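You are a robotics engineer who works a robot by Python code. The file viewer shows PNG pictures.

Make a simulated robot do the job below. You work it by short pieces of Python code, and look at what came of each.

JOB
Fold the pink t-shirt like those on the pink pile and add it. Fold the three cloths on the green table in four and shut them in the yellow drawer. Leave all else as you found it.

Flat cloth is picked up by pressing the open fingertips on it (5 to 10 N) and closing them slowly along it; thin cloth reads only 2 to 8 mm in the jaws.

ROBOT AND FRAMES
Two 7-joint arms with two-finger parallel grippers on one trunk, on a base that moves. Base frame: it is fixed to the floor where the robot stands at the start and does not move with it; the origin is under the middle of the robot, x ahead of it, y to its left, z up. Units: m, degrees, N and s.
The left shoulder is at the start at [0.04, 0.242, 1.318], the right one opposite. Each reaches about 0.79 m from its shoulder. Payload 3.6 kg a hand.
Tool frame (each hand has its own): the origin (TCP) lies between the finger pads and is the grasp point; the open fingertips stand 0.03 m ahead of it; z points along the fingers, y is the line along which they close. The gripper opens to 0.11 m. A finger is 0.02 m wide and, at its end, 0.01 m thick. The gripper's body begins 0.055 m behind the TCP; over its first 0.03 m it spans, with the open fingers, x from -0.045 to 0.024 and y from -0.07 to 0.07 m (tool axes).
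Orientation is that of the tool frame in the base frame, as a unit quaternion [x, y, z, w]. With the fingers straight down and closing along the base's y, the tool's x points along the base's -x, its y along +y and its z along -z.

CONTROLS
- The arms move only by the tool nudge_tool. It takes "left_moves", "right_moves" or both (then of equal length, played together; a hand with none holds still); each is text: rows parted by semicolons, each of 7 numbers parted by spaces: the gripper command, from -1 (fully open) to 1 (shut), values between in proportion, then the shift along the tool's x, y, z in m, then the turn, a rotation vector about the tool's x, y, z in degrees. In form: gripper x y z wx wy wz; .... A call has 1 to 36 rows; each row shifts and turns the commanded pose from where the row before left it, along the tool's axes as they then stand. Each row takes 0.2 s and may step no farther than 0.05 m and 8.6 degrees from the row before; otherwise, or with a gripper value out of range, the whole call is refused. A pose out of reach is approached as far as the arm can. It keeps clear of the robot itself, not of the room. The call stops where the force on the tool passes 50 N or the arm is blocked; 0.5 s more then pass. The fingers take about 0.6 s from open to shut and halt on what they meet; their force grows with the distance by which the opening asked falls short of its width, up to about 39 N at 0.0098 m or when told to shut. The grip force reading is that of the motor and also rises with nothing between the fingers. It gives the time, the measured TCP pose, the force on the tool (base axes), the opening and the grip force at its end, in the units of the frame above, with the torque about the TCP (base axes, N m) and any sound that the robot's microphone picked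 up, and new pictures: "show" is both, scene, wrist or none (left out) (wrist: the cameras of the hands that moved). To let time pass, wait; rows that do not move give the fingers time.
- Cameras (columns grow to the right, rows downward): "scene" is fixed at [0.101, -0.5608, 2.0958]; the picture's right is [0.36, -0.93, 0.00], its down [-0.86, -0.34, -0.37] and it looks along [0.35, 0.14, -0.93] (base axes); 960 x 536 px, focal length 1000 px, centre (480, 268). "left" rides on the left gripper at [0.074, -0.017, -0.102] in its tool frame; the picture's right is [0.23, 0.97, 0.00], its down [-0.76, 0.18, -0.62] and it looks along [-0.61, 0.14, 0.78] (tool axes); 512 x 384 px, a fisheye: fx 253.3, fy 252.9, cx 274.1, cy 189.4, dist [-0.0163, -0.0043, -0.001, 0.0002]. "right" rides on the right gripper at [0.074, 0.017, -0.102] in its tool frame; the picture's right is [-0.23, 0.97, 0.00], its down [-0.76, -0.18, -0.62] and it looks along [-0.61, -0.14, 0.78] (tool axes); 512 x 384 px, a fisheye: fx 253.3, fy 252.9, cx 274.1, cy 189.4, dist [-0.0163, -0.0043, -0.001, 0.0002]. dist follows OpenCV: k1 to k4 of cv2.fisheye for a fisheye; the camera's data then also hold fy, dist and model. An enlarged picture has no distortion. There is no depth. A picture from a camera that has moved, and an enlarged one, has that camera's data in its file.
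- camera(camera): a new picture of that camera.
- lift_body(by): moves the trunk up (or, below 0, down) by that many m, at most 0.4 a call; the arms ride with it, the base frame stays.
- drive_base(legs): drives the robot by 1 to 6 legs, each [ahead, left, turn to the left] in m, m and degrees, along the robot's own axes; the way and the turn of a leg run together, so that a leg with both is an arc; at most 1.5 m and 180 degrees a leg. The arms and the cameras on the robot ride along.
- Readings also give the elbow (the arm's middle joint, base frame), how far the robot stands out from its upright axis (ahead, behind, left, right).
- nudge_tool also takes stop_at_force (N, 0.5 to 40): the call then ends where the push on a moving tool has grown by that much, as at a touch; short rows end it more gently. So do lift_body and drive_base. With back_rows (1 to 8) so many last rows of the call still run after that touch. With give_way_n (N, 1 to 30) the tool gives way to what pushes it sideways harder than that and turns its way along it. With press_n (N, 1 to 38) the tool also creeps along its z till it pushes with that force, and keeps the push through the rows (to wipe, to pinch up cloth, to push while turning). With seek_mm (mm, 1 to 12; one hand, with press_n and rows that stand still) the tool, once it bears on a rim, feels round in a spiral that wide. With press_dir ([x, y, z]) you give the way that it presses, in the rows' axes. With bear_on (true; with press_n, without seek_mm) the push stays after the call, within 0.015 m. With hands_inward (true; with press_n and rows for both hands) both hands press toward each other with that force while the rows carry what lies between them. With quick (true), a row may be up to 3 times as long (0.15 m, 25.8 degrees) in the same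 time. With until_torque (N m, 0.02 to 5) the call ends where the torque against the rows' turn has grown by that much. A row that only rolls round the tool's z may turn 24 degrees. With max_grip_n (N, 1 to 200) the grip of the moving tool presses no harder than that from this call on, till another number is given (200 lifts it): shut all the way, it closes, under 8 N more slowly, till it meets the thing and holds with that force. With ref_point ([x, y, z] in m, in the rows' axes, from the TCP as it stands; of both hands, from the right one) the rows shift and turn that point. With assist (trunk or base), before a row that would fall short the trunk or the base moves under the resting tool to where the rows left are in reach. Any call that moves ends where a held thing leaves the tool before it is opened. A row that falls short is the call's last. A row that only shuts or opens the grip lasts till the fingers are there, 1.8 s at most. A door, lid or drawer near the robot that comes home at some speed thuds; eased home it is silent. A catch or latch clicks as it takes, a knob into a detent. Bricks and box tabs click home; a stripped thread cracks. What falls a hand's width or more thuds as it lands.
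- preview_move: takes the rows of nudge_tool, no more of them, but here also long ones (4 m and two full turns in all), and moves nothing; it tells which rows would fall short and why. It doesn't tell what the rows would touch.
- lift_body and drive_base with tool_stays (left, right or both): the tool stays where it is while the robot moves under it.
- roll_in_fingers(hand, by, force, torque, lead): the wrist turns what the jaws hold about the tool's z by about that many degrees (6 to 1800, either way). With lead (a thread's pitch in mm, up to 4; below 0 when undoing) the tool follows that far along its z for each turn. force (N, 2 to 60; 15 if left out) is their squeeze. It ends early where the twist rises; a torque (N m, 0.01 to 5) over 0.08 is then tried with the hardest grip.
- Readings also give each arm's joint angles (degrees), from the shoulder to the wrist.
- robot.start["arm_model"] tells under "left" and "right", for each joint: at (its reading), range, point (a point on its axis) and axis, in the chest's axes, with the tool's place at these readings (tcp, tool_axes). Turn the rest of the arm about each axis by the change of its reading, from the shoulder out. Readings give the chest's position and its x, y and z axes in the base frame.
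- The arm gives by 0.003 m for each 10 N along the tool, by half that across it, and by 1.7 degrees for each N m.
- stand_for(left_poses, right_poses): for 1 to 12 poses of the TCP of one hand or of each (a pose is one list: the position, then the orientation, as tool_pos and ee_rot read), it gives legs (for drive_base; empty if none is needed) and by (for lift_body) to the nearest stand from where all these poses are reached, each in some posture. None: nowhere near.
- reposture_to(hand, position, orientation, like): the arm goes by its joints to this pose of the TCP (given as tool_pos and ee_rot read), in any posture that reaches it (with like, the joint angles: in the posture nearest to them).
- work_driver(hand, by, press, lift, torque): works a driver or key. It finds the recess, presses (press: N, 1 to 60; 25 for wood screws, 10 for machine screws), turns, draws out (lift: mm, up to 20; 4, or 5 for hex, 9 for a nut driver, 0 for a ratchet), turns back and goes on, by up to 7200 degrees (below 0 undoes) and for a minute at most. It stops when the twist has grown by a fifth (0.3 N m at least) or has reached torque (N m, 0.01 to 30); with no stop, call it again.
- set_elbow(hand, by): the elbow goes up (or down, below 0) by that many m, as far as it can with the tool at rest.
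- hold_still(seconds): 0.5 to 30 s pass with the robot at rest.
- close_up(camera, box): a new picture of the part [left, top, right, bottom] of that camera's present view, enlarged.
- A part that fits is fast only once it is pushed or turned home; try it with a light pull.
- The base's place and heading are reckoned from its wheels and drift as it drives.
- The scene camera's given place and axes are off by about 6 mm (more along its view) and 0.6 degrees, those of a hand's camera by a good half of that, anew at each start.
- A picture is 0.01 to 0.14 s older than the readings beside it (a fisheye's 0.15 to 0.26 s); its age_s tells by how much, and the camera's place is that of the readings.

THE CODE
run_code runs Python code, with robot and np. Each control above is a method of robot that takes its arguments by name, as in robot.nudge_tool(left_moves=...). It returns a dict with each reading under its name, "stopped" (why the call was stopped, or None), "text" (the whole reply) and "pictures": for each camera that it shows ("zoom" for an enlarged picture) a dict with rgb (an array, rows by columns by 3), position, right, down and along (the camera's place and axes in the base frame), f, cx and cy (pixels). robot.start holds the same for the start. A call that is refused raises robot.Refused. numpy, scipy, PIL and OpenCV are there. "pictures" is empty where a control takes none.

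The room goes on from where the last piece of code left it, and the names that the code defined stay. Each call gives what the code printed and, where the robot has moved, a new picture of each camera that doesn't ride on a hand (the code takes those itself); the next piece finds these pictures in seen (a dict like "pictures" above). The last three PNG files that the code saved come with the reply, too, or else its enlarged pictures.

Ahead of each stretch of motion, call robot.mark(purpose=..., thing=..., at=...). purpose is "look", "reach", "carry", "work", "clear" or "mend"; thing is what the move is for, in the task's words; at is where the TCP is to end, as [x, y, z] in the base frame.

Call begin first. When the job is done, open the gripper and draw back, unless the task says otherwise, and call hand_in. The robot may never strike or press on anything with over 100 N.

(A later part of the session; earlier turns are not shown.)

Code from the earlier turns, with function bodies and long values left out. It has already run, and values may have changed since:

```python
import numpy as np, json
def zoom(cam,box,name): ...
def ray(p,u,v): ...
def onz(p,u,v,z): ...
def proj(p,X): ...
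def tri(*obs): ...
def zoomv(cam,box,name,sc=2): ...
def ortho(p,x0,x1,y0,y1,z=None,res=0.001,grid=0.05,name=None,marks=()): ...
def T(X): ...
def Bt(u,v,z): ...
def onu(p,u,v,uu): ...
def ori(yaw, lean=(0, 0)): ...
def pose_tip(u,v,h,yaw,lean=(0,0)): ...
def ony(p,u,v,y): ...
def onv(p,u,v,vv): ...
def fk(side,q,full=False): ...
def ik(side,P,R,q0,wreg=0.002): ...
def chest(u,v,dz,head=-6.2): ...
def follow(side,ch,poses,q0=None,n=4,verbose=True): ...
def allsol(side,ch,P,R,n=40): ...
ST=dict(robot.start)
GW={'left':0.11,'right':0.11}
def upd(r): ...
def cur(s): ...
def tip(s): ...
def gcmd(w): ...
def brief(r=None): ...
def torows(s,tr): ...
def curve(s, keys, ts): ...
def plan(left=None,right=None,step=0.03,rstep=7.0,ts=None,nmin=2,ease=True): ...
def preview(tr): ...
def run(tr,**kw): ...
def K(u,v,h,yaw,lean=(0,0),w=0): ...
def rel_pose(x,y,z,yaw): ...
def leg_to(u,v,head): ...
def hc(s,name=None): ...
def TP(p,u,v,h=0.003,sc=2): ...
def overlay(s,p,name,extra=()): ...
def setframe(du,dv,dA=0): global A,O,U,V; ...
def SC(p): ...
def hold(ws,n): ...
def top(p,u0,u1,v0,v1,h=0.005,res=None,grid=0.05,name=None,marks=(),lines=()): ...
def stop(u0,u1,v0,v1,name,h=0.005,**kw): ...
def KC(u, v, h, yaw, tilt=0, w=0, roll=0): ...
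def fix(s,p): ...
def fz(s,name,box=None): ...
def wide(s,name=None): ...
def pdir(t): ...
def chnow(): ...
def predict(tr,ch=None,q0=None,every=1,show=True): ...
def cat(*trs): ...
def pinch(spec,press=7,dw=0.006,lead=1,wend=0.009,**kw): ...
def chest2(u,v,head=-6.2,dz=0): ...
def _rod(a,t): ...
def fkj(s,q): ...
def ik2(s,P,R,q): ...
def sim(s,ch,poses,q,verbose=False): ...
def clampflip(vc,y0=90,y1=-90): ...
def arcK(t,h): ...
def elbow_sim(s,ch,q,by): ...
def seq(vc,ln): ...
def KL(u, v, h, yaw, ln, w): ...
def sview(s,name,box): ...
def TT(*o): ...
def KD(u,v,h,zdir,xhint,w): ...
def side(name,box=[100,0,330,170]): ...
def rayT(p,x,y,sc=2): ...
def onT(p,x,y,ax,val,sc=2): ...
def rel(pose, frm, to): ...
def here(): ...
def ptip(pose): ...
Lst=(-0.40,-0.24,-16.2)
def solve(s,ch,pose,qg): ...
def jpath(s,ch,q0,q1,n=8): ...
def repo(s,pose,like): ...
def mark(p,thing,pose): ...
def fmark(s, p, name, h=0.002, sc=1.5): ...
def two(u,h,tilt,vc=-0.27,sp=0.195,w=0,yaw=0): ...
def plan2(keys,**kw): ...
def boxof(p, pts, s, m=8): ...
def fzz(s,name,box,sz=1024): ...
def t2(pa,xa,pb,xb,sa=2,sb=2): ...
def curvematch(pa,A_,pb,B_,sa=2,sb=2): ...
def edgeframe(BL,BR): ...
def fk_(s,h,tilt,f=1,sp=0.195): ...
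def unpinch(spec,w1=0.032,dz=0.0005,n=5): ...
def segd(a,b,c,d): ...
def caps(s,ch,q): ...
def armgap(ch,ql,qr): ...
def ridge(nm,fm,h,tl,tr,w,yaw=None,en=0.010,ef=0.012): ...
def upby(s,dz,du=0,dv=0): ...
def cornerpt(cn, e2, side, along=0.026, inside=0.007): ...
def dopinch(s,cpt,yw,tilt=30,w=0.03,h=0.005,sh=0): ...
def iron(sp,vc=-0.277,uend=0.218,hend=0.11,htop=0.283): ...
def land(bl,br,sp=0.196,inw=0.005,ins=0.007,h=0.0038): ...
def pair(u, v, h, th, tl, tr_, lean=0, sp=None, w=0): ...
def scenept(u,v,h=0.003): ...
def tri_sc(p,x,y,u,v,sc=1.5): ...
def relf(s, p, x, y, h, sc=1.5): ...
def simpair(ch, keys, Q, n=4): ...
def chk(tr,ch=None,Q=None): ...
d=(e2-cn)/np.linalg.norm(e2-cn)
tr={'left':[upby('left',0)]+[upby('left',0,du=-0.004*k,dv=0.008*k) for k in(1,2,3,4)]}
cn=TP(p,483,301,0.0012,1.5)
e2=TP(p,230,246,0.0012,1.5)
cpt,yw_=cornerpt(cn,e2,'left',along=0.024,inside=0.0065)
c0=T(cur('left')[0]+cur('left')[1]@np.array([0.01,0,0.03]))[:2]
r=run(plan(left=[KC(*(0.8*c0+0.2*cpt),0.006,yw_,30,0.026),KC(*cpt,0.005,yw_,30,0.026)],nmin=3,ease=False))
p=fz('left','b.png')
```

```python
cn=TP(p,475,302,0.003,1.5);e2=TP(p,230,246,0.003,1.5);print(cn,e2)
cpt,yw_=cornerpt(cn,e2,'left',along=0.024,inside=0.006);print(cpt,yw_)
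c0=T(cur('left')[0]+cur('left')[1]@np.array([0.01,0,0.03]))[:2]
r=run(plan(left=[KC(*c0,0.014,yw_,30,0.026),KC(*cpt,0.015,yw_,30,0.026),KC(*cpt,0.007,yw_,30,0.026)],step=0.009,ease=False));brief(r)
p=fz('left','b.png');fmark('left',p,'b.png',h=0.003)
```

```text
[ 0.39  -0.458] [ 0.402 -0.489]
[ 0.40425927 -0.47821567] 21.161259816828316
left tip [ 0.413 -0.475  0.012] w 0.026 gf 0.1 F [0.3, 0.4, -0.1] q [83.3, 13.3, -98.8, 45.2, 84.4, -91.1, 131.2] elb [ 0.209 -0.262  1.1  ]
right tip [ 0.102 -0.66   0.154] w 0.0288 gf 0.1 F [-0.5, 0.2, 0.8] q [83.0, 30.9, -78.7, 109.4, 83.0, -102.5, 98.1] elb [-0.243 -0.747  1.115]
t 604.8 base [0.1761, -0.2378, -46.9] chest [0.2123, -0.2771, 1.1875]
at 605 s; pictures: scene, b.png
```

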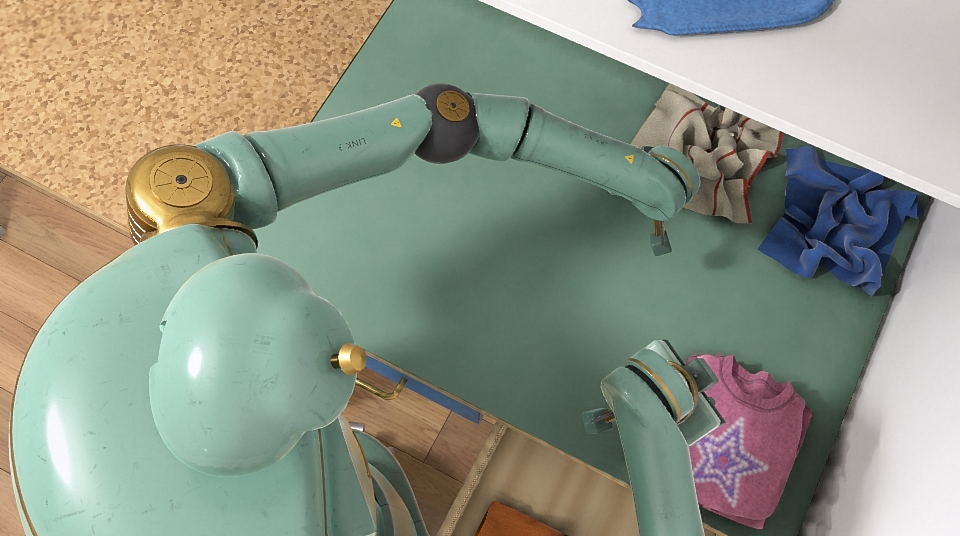

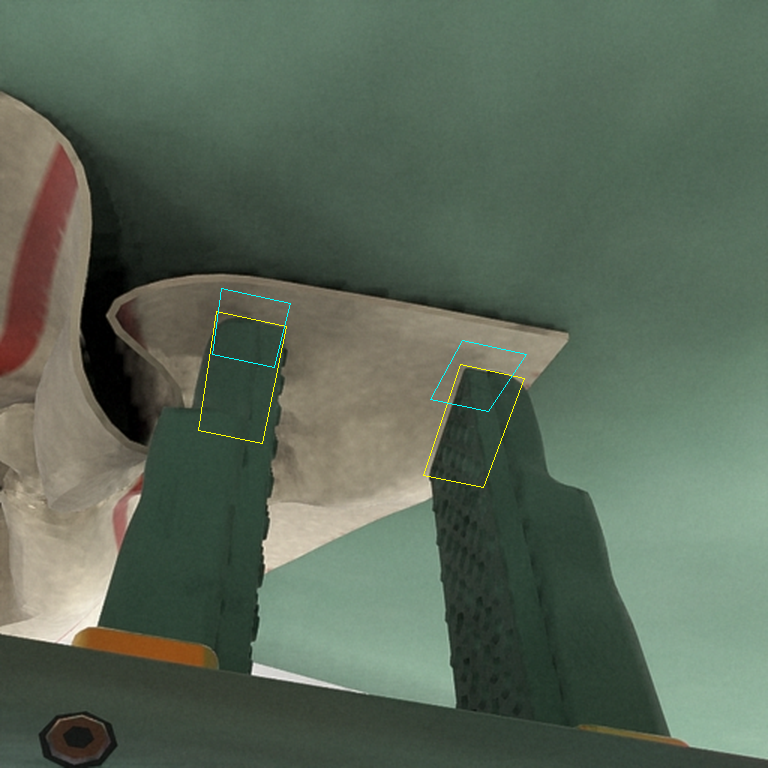

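```python
nn=np.array([np.cos(np.radians(yw_)),np.sin(np.radians(yw_))]);c=cpt+0.003*nn-0.001*np.array([0,-1])
r=run(plan(left=[KC(*c,0.0035,yw_,30,0.026)],nmin=1,ease=False))
r=run(hold({'left':0.026},2),press_n=7,press_dir=pdir(30));print('pressed',tip('left'),ST['left_ft_force'])
r=pinch({'left':0},press=7,press_dir=pdir(30));brief(r)
p=fz('left','b.png')
```

```text
pressed [ 0.415 -0.473  0.009] [-0.2, 1.4, 5.5]
left tip [ 0.415 -0.473  0.009] w 0.0 gf 26.0 F [0.5, -0.1, 7.7] q [82.8, 14.1, -98.9, 46.2, 82.8, -89.9, 131.2] elb [ 0.211 -0.257  1.097]
right tip [ 0.101 -0.66   0.155] w 0.0288 gf 0.0 F [-0.1, 0.5, 0.6] q [83.0, 30.9, -78.7, 109.4, 83.0, -102.5, 98.1] elb [-0.243 -0.747  1.115]
t 608.1 base [0.1761, -0.2379, -46.9] chest [0.2115, -0.2768, 1.1875]
at 608 s; pictures: scene, b.png
```

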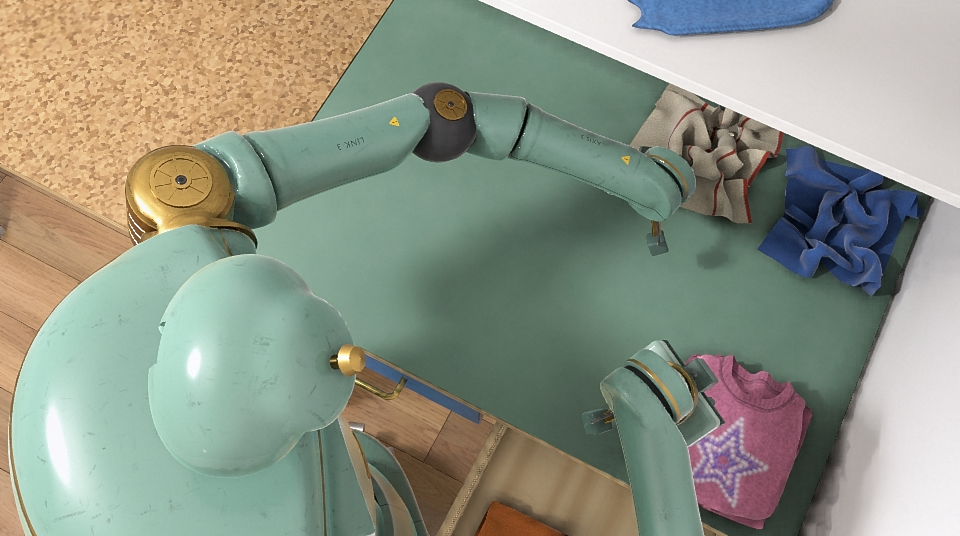

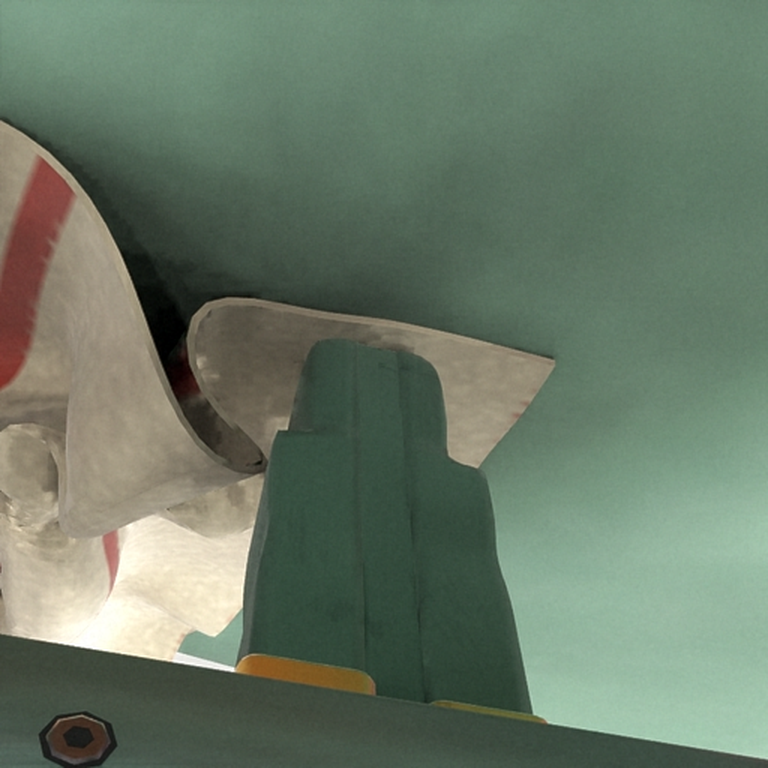

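```python
mark('mend','gray cloth, slide the corner clear',KC(0.385,-0.41,0.003,20,30,0.0))
GW['left']=0.0
tr={'left':[upby('left',0.0008)]+[upby('left',0.0008,du=-0.003*k,dv=0.0115*k) for k in range(1,7)]}
r=run(tr,press_n=2.5,press_dir=pdir(30));brief(r)
p=fz('left','b.png',[150,65,350,235]);fmark('left',p,'b.png',h=0.003)
```

```text
left tip [ 0.397 -0.404  0.008] w 0.0 gf 26.0 F [0.3, -0.6, 3.3] q [83.4, 30.7, -100.6, 73.8, 81.7, -95.8, 144.5] elb [ 0.248 -0.176  1.106]
right tip [ 0.101 -0.66   0.155] w 0.0288 gf 0.1 F [0.0, 0.3, 0.7] q [83.0, 30.9, -78.7, 109.4, 83.0, -102.4, 98.1] elb [-0.243 -0.747  1.115]
t 609.9 base [0.1761, -0.2378, -46.9] chest [0.2119, -0.2768, 1.1875]
at 610 s; pictures: scene, b.png
```

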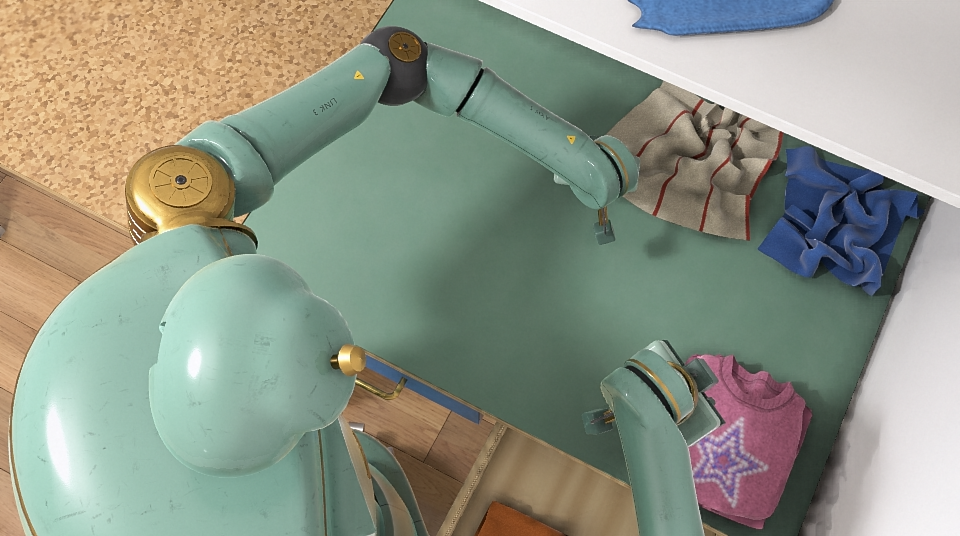

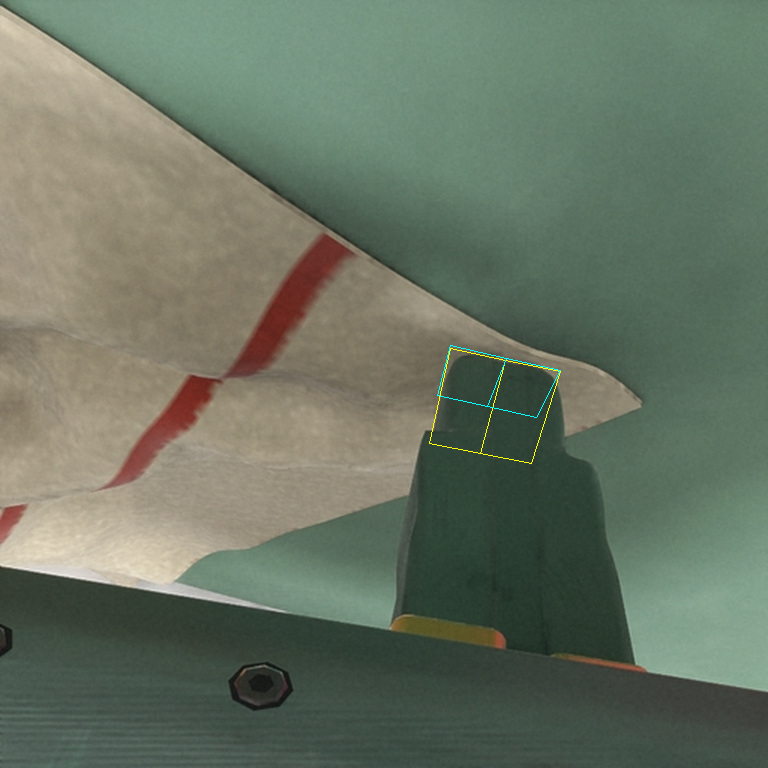

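```python
cn=TP(p,642,404,0.003,1.5);e2=TP(p,325,233,0.003,1.5);e3=TP(p,520,345,0.003,1.5);print(cn,e2,e3)
cpt,yw_=cornerpt(cn,e2,'left',along=0.031,inside=0.007);print(cpt,yw_)
c0=T(cur('left')[0]+cur('left')[1]@np.array([0.01,0,0.03]))[:2]
mark('reach','gray cloth, near left corner',KC(*cpt,0.003,yw_,30,0.04))
r=run(plan(left=[KC(*c0,0.016,19,30,0.004),KC(*cpt,0.018,yw_,30,0.04),KC(*cpt,0.009,yw_,30,0.04)],step=0.009,ease=False));brief(r)
p=fz('left','b.png');fmark('left',p,'b.png',h=0.003)
```

```text
[ 0.383 -0.38 ] [ 0.38  -0.445] [ 0.384 -0.407]
[ 0.38856331 -0.41128977] -2.642545294064726
left tip [ 0.397 -0.412  0.013] w 0.04 gf 0.0 F [0.4, 0.2, -0.1] q [82.9, 37.3, -99.4, 82.8, 72.7, -84.9, 121.8] elb [ 0.255 -0.14   1.109]
right tip [ 0.101 -0.66   0.154] w 0.0288 gf 0.0 F [0.0, 0.2, 0.7] q [83.0, 30.9, -78.7, 109.4, 83.0, -102.5, 98.1] elb [-0.243 -0.747  1.115]
t 611.6 base [0.1761, -0.2378, -46.9] chest [0.2122, -0.2773, 1.1875]
at 612 s; pictures: scene, b.png
```

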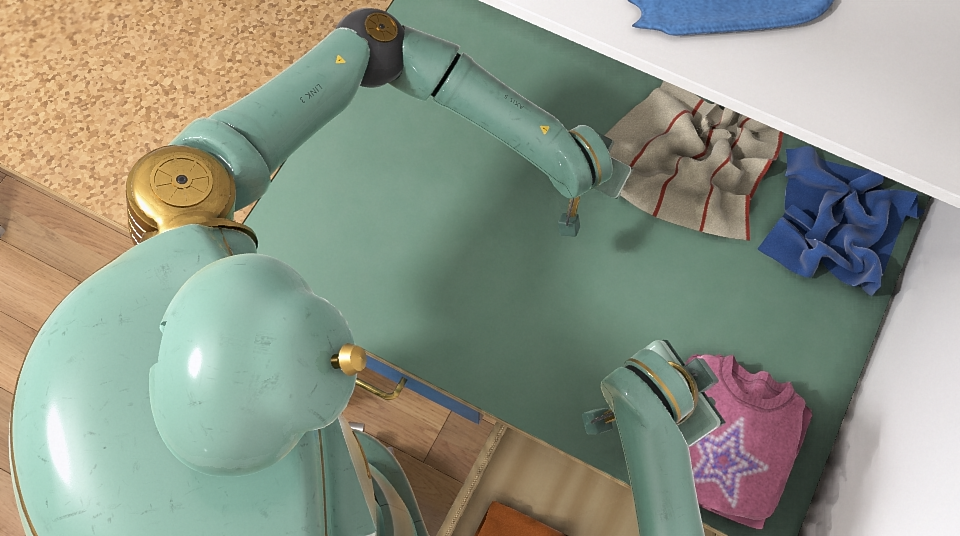

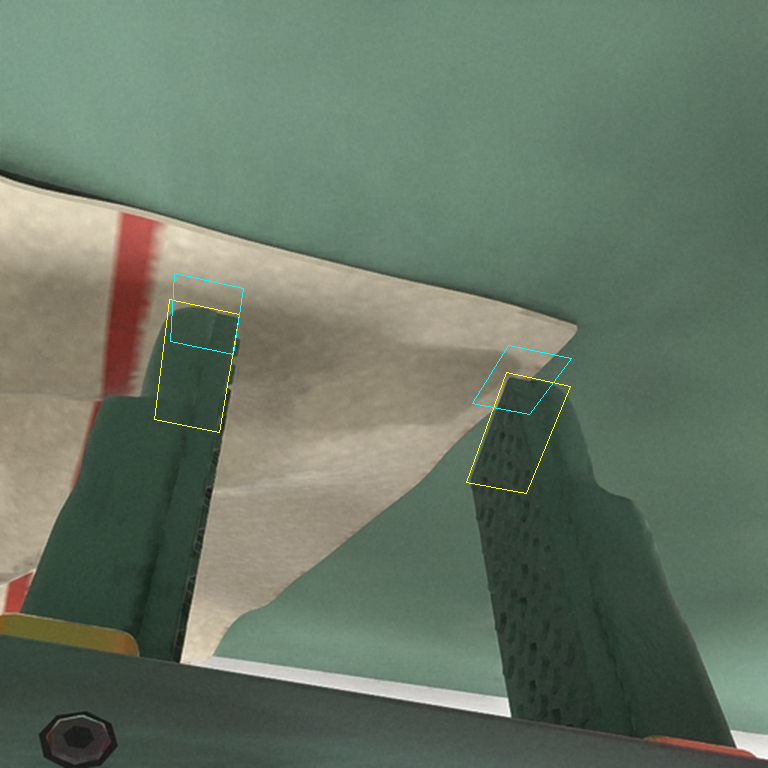

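```python
c=cpt+np.array([-0.003,-0.004])
mark('work','gray cloth, pinch the corner',KC(*c,0.003,yw_,30,0))
r=run(plan(left=[KC(*c,0.008,yw_,30,0.04),KC(*c,0.0035,yw_,30,0.04)],nmin=2,ease=False))
r=run(hold({'left':0.04},2),press_n=9,press_dir=pdir(30));print('pressed',tip('left'),ST['left_ft_force'])
r=run({'left':[(*cur('left'),w) for w in(0.036,0.032,0.028,0.024)]},press_n=9,press_dir=pdir(30));brief(r)
p=fz('left','b.png')
```

```text
pressed [ 0.394 -0.416  0.008] [-0.1, 1.4, 11.2]
left tip [ 0.394 -0.416  0.008] w 0.0235 gf 0.1 F [0.3, 0.9, 8.5] q [81.9, 37.0, -99.3, 83.2, 70.2, -83.9, 123.0] elb [ 0.255 -0.141  1.105]
right tip [ 0.101 -0.66   0.155] w 0.0288 gf 0.0 F [-0.1, 0.1, 0.4] q [83.0, 30.9, -78.7, 109.4, 83.0, -102.5, 98.1] elb [-0.243 -0.747  1.115]
t 619.4 base [0.1761, -0.2378, -46.9] chest [0.2116, -0.277, 1.1877]
at 619 s; pictures: scene, b.png
```

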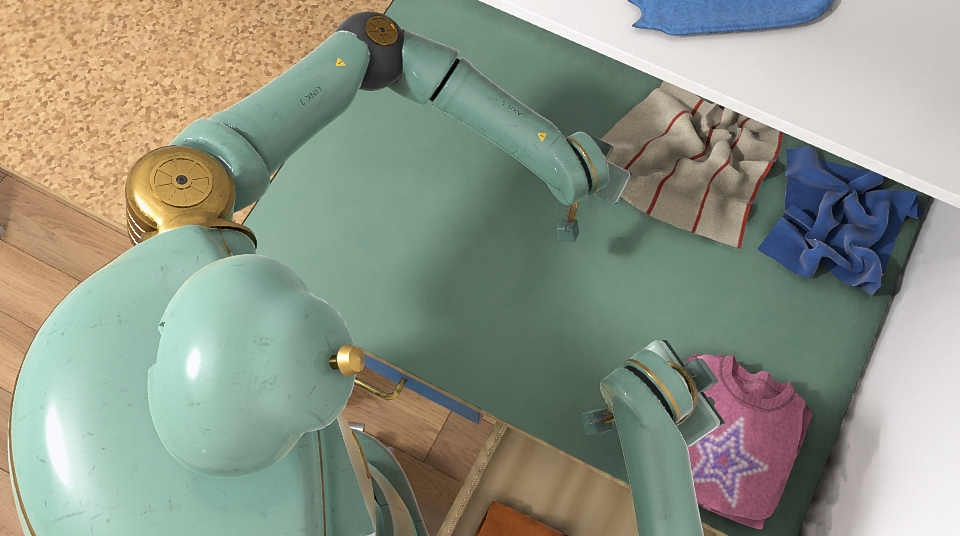

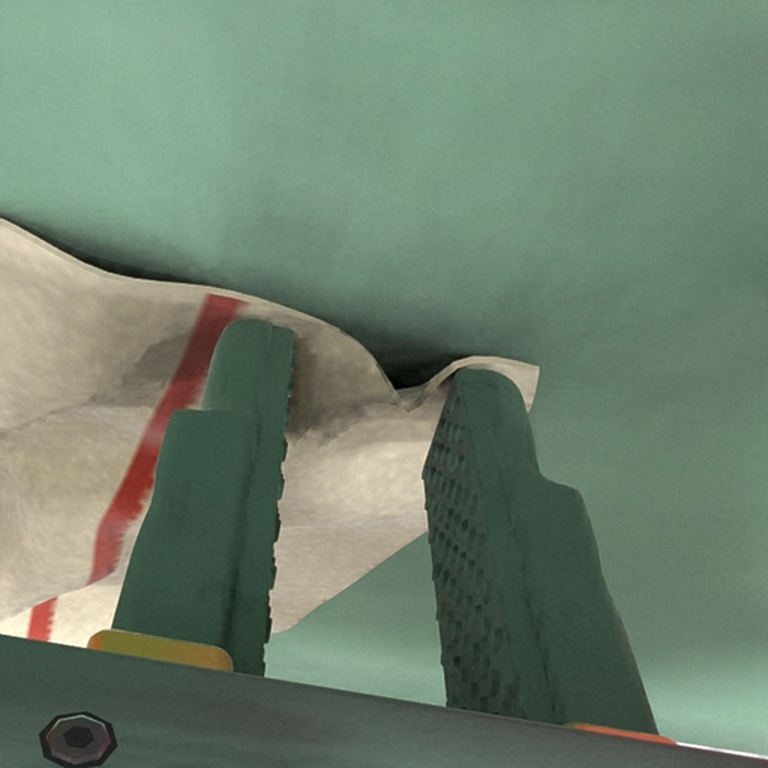

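```python
r=pinch({'left':0},press=8,press_dir=pdir(30),lead=0);brief(r)
p=fz('left','b.png')
ps=stop(0.3,0.62,-0.68,-0.36,'a.png',grid=0.05)
```

```text
left tip [ 0.394 -0.416  0.008] w 0.0022 gf 17.6 F [0.4, 1.0, 8.5] q [81.8, 37.0, -99.2, 83.2, 70.0, -84.1, 123.2] elb [ 0.254 -0.141  1.104]
right tip [ 0.101 -0.66   0.155] w 0.0288 gf 0.1 F [0.0, 0.1, 0.5] q [83.0, 30.9, -78.7, 109.4, 83.0, -102.5, 98.1] elb [-0.243 -0.747  1.115]
t 626.4 base [0.1761, -0.2378, -46.9] chest [0.2116, -0.277, 1.1877]
at 626 s; pictures: scene, b.png, a.png
```

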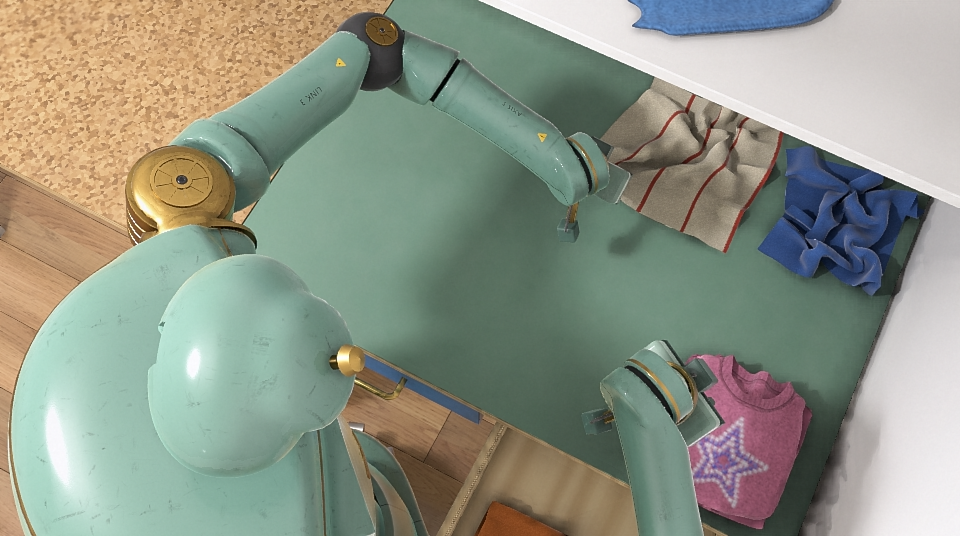

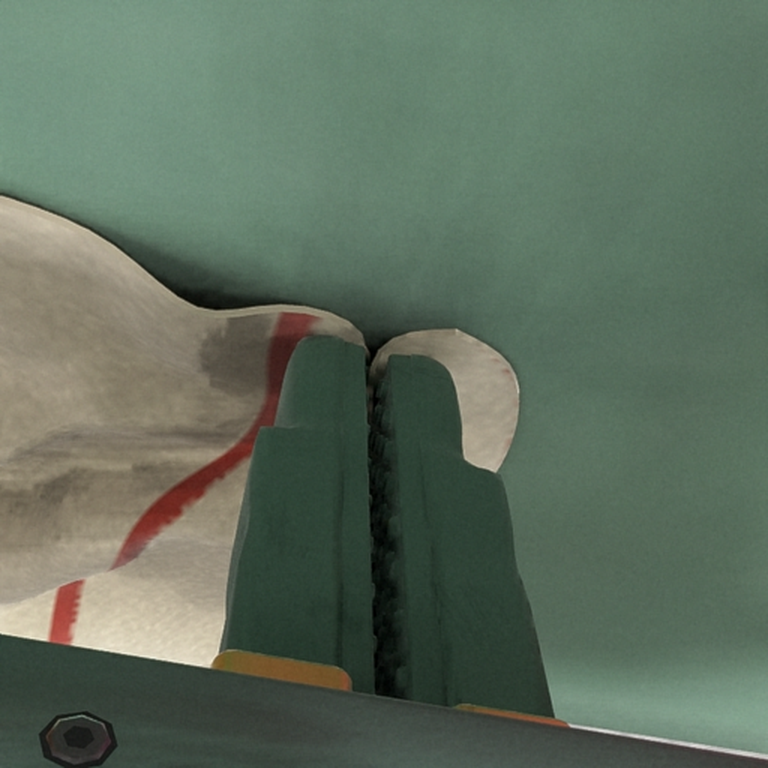

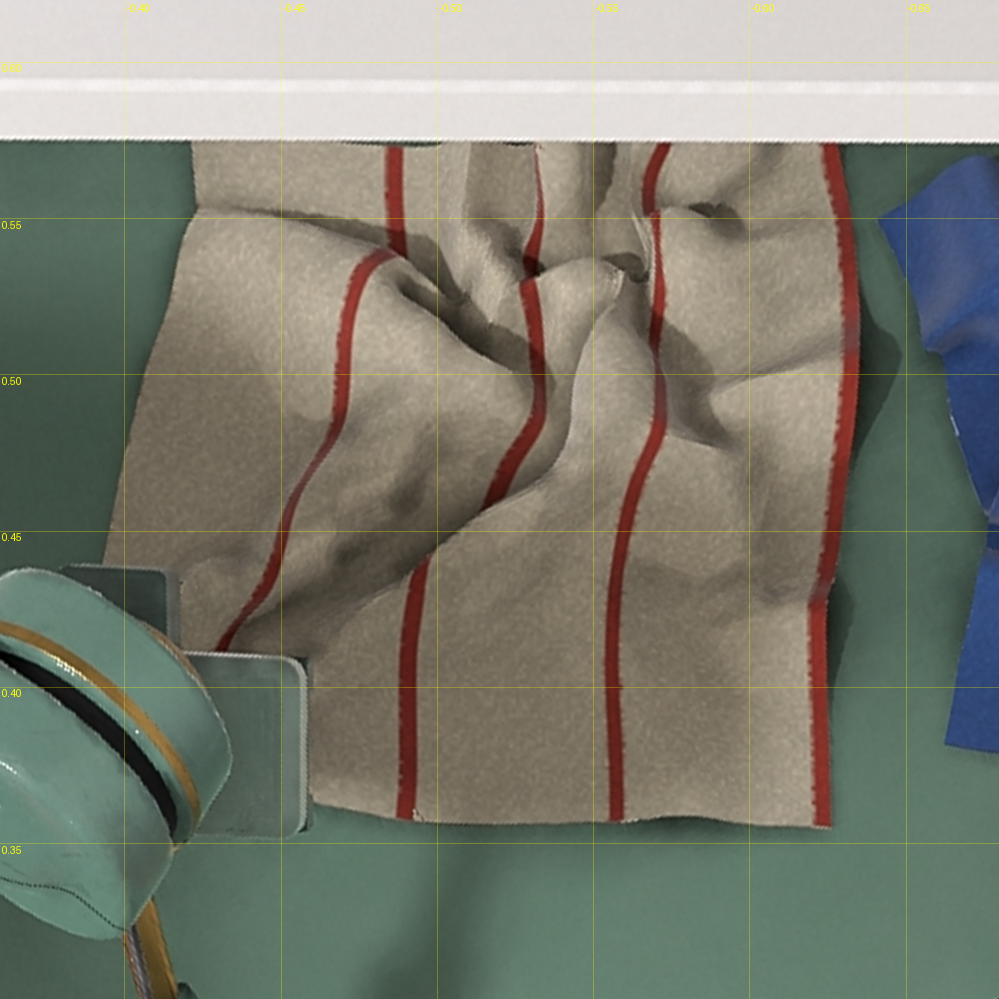

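```python
P1=KC(0.215,-0.235,0.012,-3,30,0)
tr=plan(left=[KC(0.37,-0.40,0.012,-3,30,0),P1],ts=[0,.1,1],step=0.025)
Q=chk(tr)
G0=here();q=Q['left']
for f in np.linspace(0.2,1,5):
    st=[a+(b-a)*f for a,b in zip(G0,Lst)];c=chest2(*st);q,i=sim('left',c,[P1],q);print(np.round(st,2),q.round(0),i,armgap(c,q,Q['right']))
```

```text
{'err': 0, 'mar': 6, 'gap': (np.float64(0.192), 'wrist', 'body'), 'elb': 9, 'step': 6} {'left': [76.0, 64.0, -110.0, 138.0, 60.0, -107.0, 158.0], 'right': [83.0, 31.0, -79.0, 109.0, 83.0, -102.0, 98.0]} rows 12
[ -0.29  -0.24 -40.76] [  78.   58. -107.  129.   62. -101.  147.] {'step': 6, 'margin': 10, 'err': np.float64(0.0), 'elbv': np.float64(0.027), 'path': 11} (np.float64(0.244), 'body', 'body')
[ -0.31  -0.24 -34.62] [  80.   50. -105.  120.   63.  -95.  137.] {'step': 4, 'margin': 18, 'err': np.float64(0.0), 'elbv': np.float64(0.038), 'path': 10} (np.float64(0.204), 'wrist', 'body')
[ -0.34  -0.24 -28.48] [  82.   42. -103.  109.   64.  -89.  127.] {'step': 4, 'margin': 28, 'err': np.float64(0.0), 'elbv': np.float64(0.041), 'path': 11} (np.float64(0.16), 'wrist', 'body')
[ -0.37  -0.24 -22.34] [  83.   33. -102.   97.   66.  -83.  116.] {'step': 4, 'margin': 39, 'err': np.float64(0.0), 'elbv': np.float64(0.038), 'path': 12} (np.float64(0.116), 'wrist', 'body')
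[ -0.4   -0.24 -16.2 ] [  83.   22. -100.   83.   68.  -77.  104.] {'step': 5, 'margin': 45, 'err': np.float64(0.0), 'elbv': np.float64(0.025), 'path': 14} (np.float64(0.072), 'wrist', 'body')
at 626 s; pictures: none, as the robot has not moved
```

```python
mark('carry','gray cloth, to the free part of the table',P1)
r=run(tr);brief(r)
ps=stop(0.1,0.55,-0.6,-0.15,'a.png',grid=0.05)
lg=leg_to(*Lst);print(lg)
r=upd(robot.drive_base(legs=[lg],tool_stays='left'));brief(r);print(here())
p2=wide('right','c.png')
```

```text
left tip [ 0.223 -0.235  0.015] w 0.0022 gf 17.5 F [0.6, 0.3, -0.2] q [75.5, 64.4, -109.6, 138.0, 60.7, -107.1, 157.9] elb [0.239 0.01  1.113]
right tip [ 0.102 -0.66   0.155] w 0.0288 gf 0.0 F [-0.2, 0.2, 0.3] q [83.1, 30.9, -78.6, 109.5, 83.1, -102.6, 98.2] elb [-0.243 -0.747  1.115]
t 629.3 base [0.1761, -0.2378, -46.9] chest [0.2126, -0.2778, 1.1867]
[-0.12736621922168115, -0.06627891917202125, 30.7]
left tip [ 0.22  -0.22   0.016] w 0.0022 gf 17.3 F [0.2, 0.6, -0.2] q [82.1, 22.7, -98.5, 83.3, 68.3, -78.9, 103.7] elb [0.003 0.037 1.096]
right tip [ 0.127 -0.409  0.154] w 0.0288 gf 0.0 F [0.1, -0.2, 0.3] q [83.1, 30.9, -78.7, 109.5, 83.1, -102.6, 98.2] elb [-0.119 -0.665  1.115]
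t 634.2 base [0.0316, -0.2283, -14.8] chest [0.0831, -0.2409, 1.1868]
(np.float64(-0.4029118910993871), np.float64(-0.24085997494411993), -14.8)
at 634 s; pictures: scene, a.png, c.png
```

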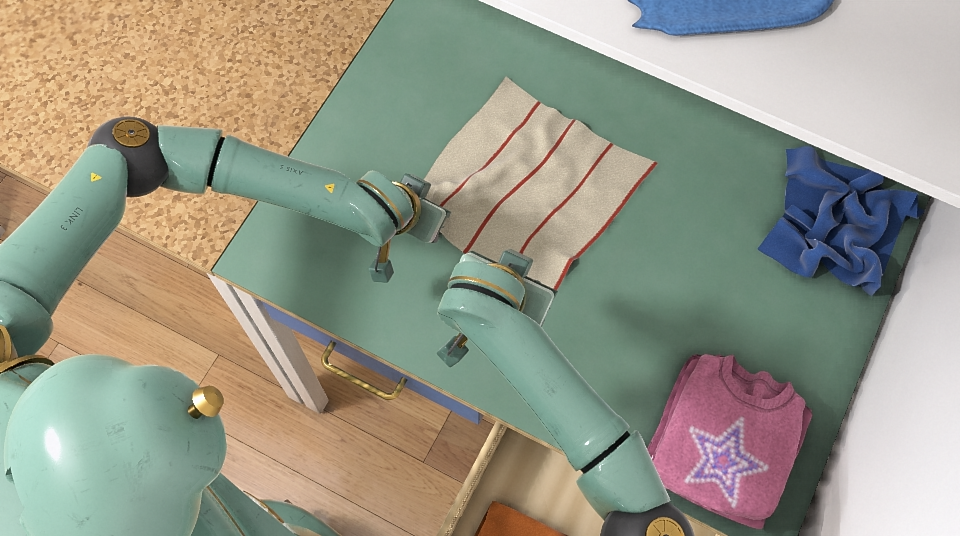

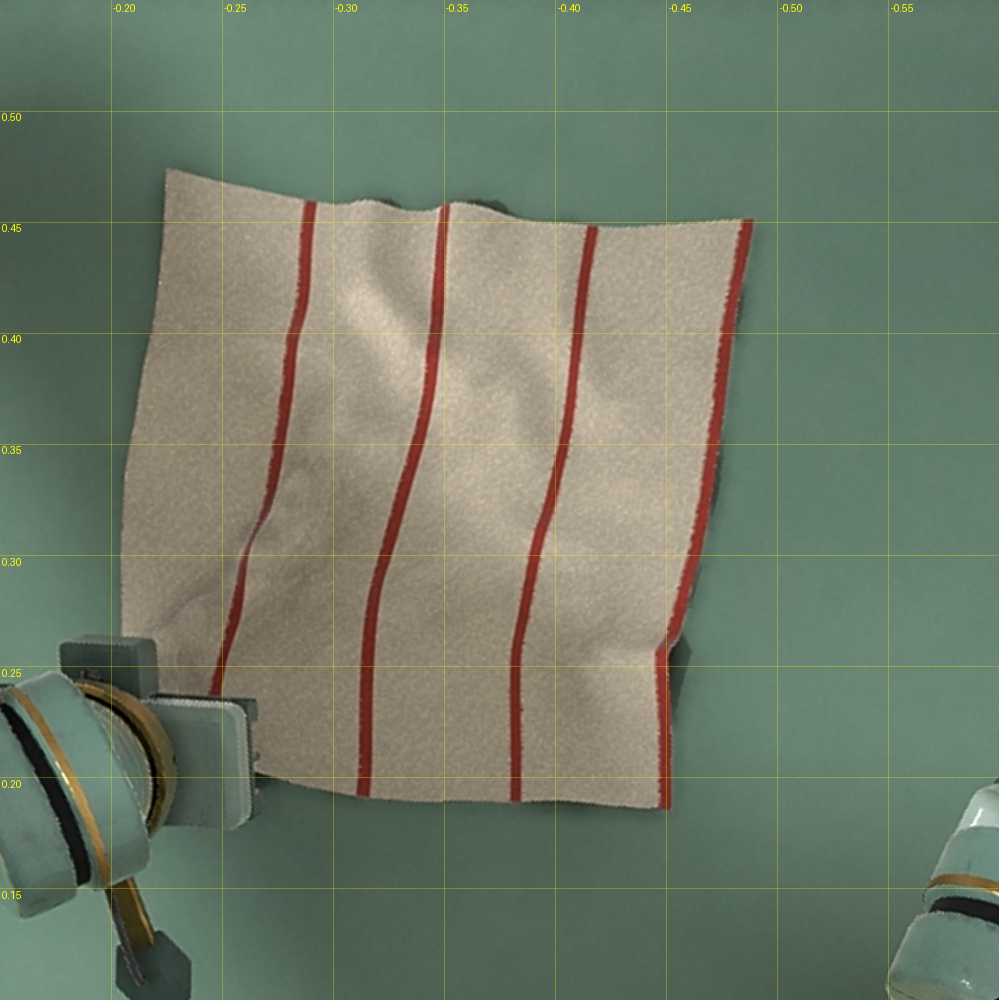

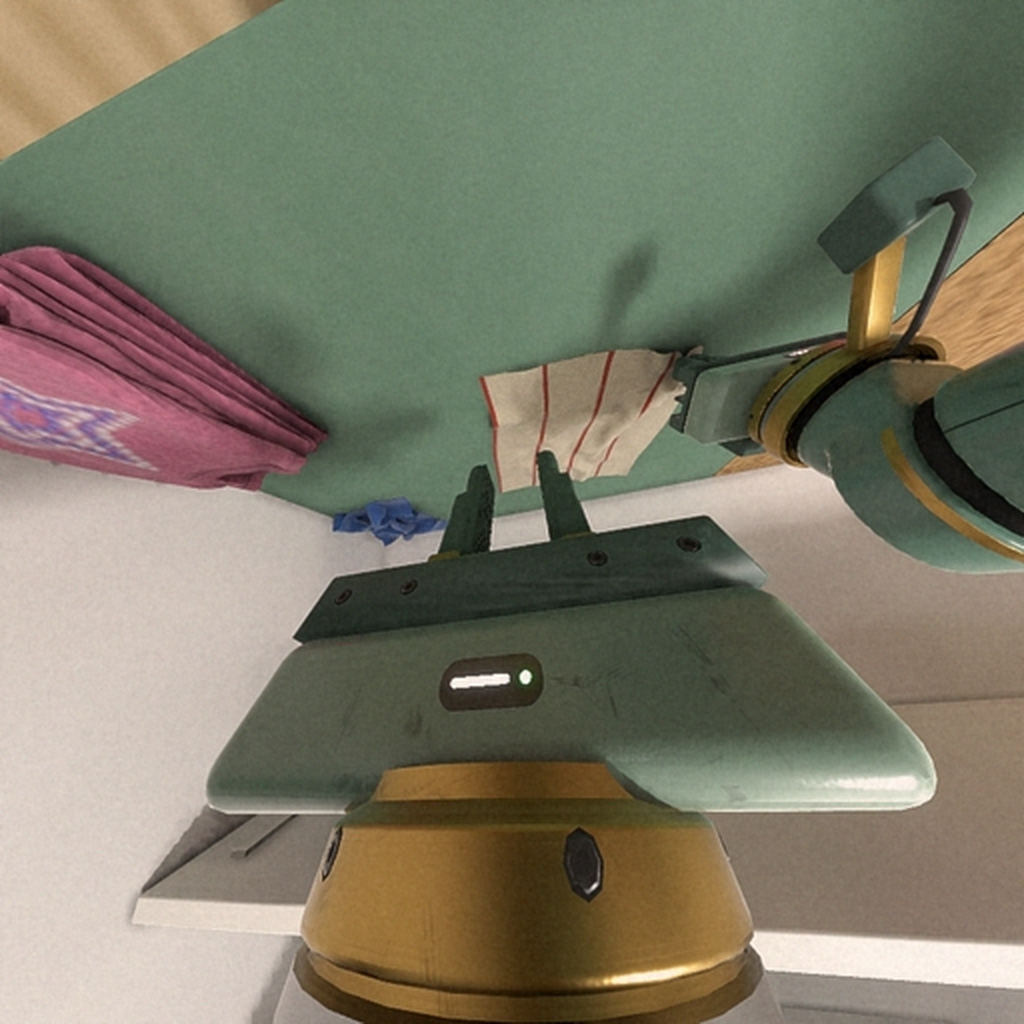

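```python
print('edge R',[onT(p2,x,y,2,0) for x,y in((2,160),(140,82),(285,0))])
print('NR',TP(p2,480,376,0.002),'stripe',TP(p2,545,366,0.002),TP(p2,613,351,0.002),'FR',TP(p2,502,492,0.002))
ps=stop(0.1,0.55,-0.6,-0.15,'a.png',grid=0.05)
p1=wide('left','b.png')
```

```text
edge R [array([-0.   , -0.623,  0.   ]), array([-0.001, -0.534,  0.   ]), array([-0.002, -0.459,  0.   ])]
NR [ 0.174 -0.435] stripe [ 0.181 -0.366] [ 0.183 -0.296] FR [ 0.448 -0.473]
at 634 s; pictures: a.png, b.png
```

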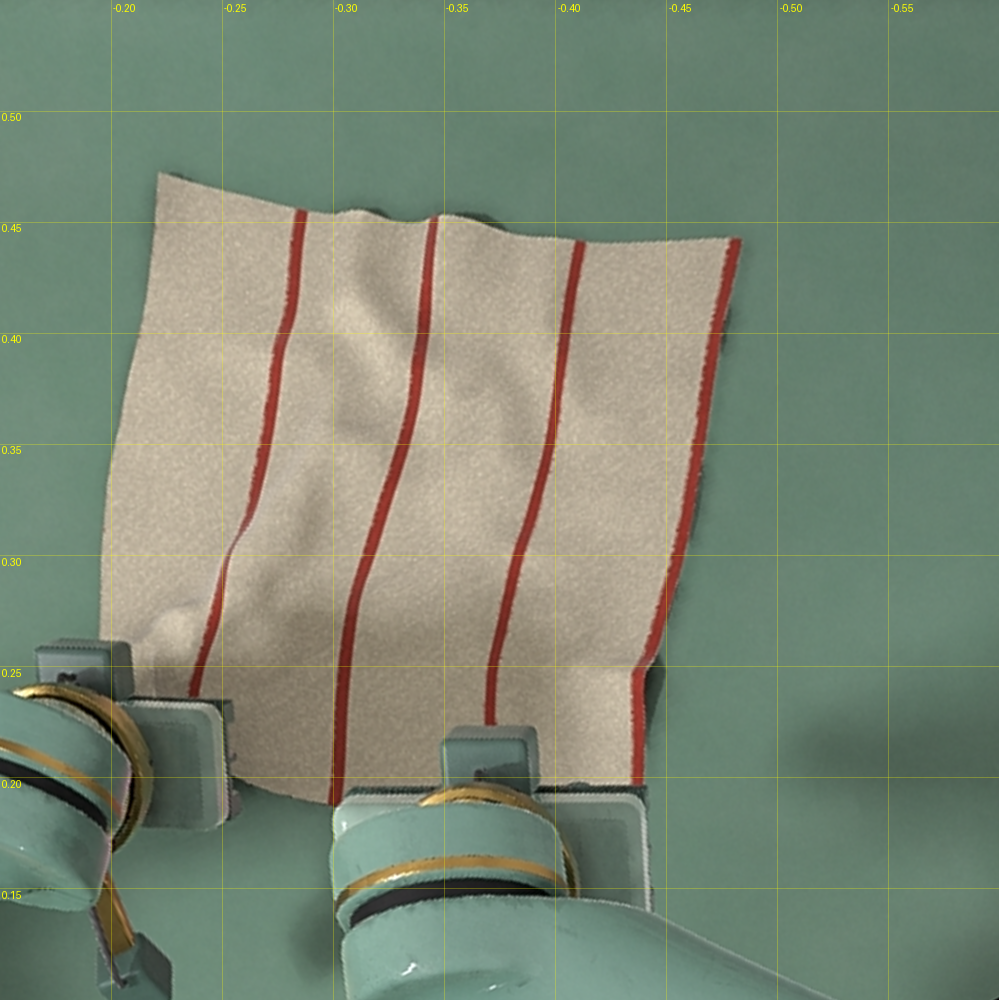

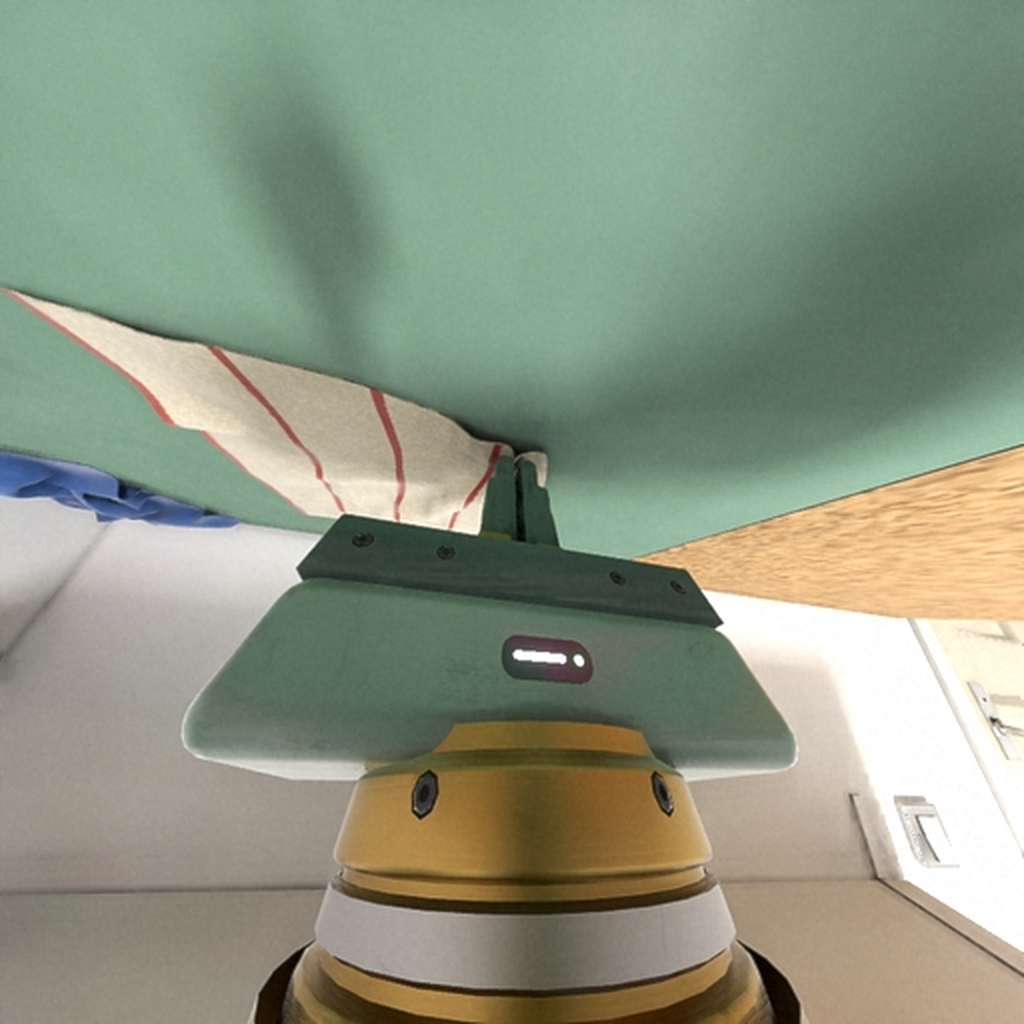

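```python
cpt,yw_=cornerpt((0.174,-0.435),(0.181,-0.366),'right',along=0.032,inside=0.007);print(cpt,yw_)
mark('reach','gray cloth, near right corner',KC(*cpt,0.003,yw_,30,0.038))
r=run(plan(right=[KC(*(cpt-[0.012,0]),0.05,yw_,30,0.036),KC(*cpt,0.014,yw_,30,0.038)],ts=[0,.72,1],step=0.028));brief(r)
p=fz('right','c.png');fmark('right',p,'c.png')
```

```text
[ 0.18419405 -0.40386993] -5.792796495032165
left tip [ 0.22  -0.219  0.015] w 0.0022 gf 17.0 F [0.1, 0.7, -0.3] q [82.1, 22.7, -98.5, 83.3, 68.3, -78.9, 103.8] elb [0.003 0.037 1.096]
right tip [ 0.193 -0.404  0.019] w 0.0378 gf 0.1 F [0.3, 0.0, 0.8] q [71.2, 18.9, -81.8, 81.1, 62.3, -83.6, 88.4] elb [-0.111 -0.604  1.048]
t 636.4 base [0.0317, -0.2283, -14.8] chest [0.0833, -0.2405, 1.1868]
at 636 s; pictures: scene, c.png
```

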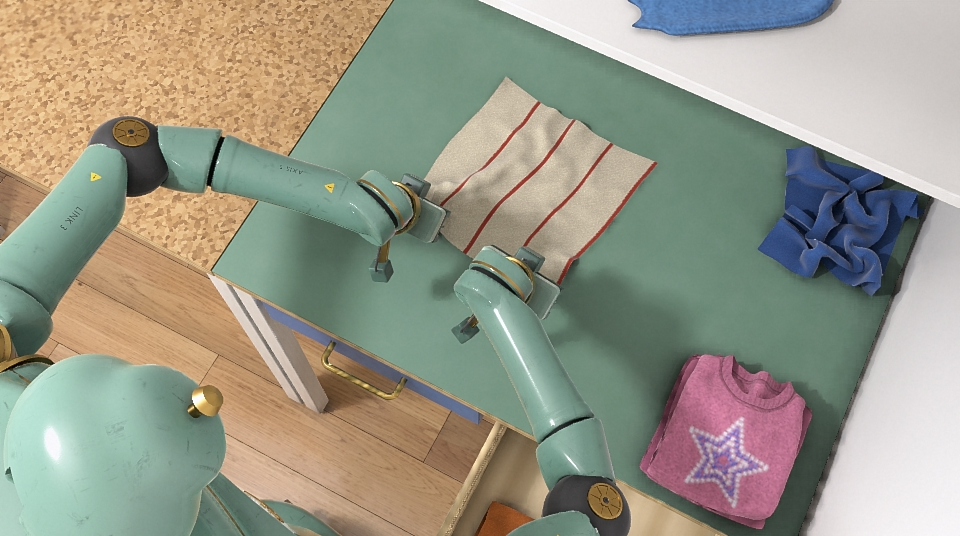

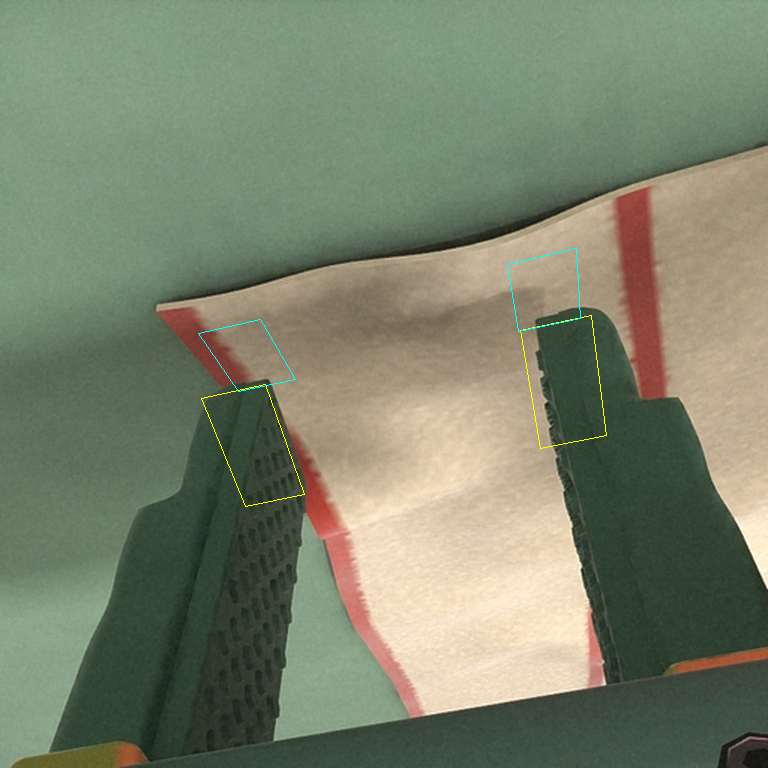

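```python
c=cpt+np.array([-0.001,-0.001])
mark('work','gray cloth, pinch the corner',KC(*c,0.002,yw_,30,0))
r=run(plan(right=[KC(*c,0.003,yw_,30,0.038)],nmin=2,ease=False))
r=run(hold({'right':0.038},2),press_n=8.5,press_dir=pdir(30));print('pressed',tip('right'),ST['right_ft_force'])
r=pinch({'right':0},press=8.5,dw=0.005,lead=0,press_dir=pdir(30));brief(r)
p=fz('right','c.png')
```

```text
pressed [ 0.192 -0.406  0.007] [1.6, -0.9, 7.6]
left tip [ 0.218 -0.222  0.016] w 0.0022 gf 17.5 F [-1.6, -5.2, -0.6] q [82.0, 22.7, -98.4, 83.5, 68.3, -78.5, 103.6] elb [0.003 0.037 1.095]
right tip [ 0.192 -0.403  0.007] w 0.0022 gf 15.3 F [1.2, 4.6, 8.9] q [69.7, 18.8, -81.8, 80.5, 59.4, -81.1, 87.7] elb [-0.115 -0.604  1.041]
t 646.2 base [0.0317, -0.2283, -14.8] chest [0.0828, -0.2402, 1.1867]
at 646 s; pictures: scene, c.png
```

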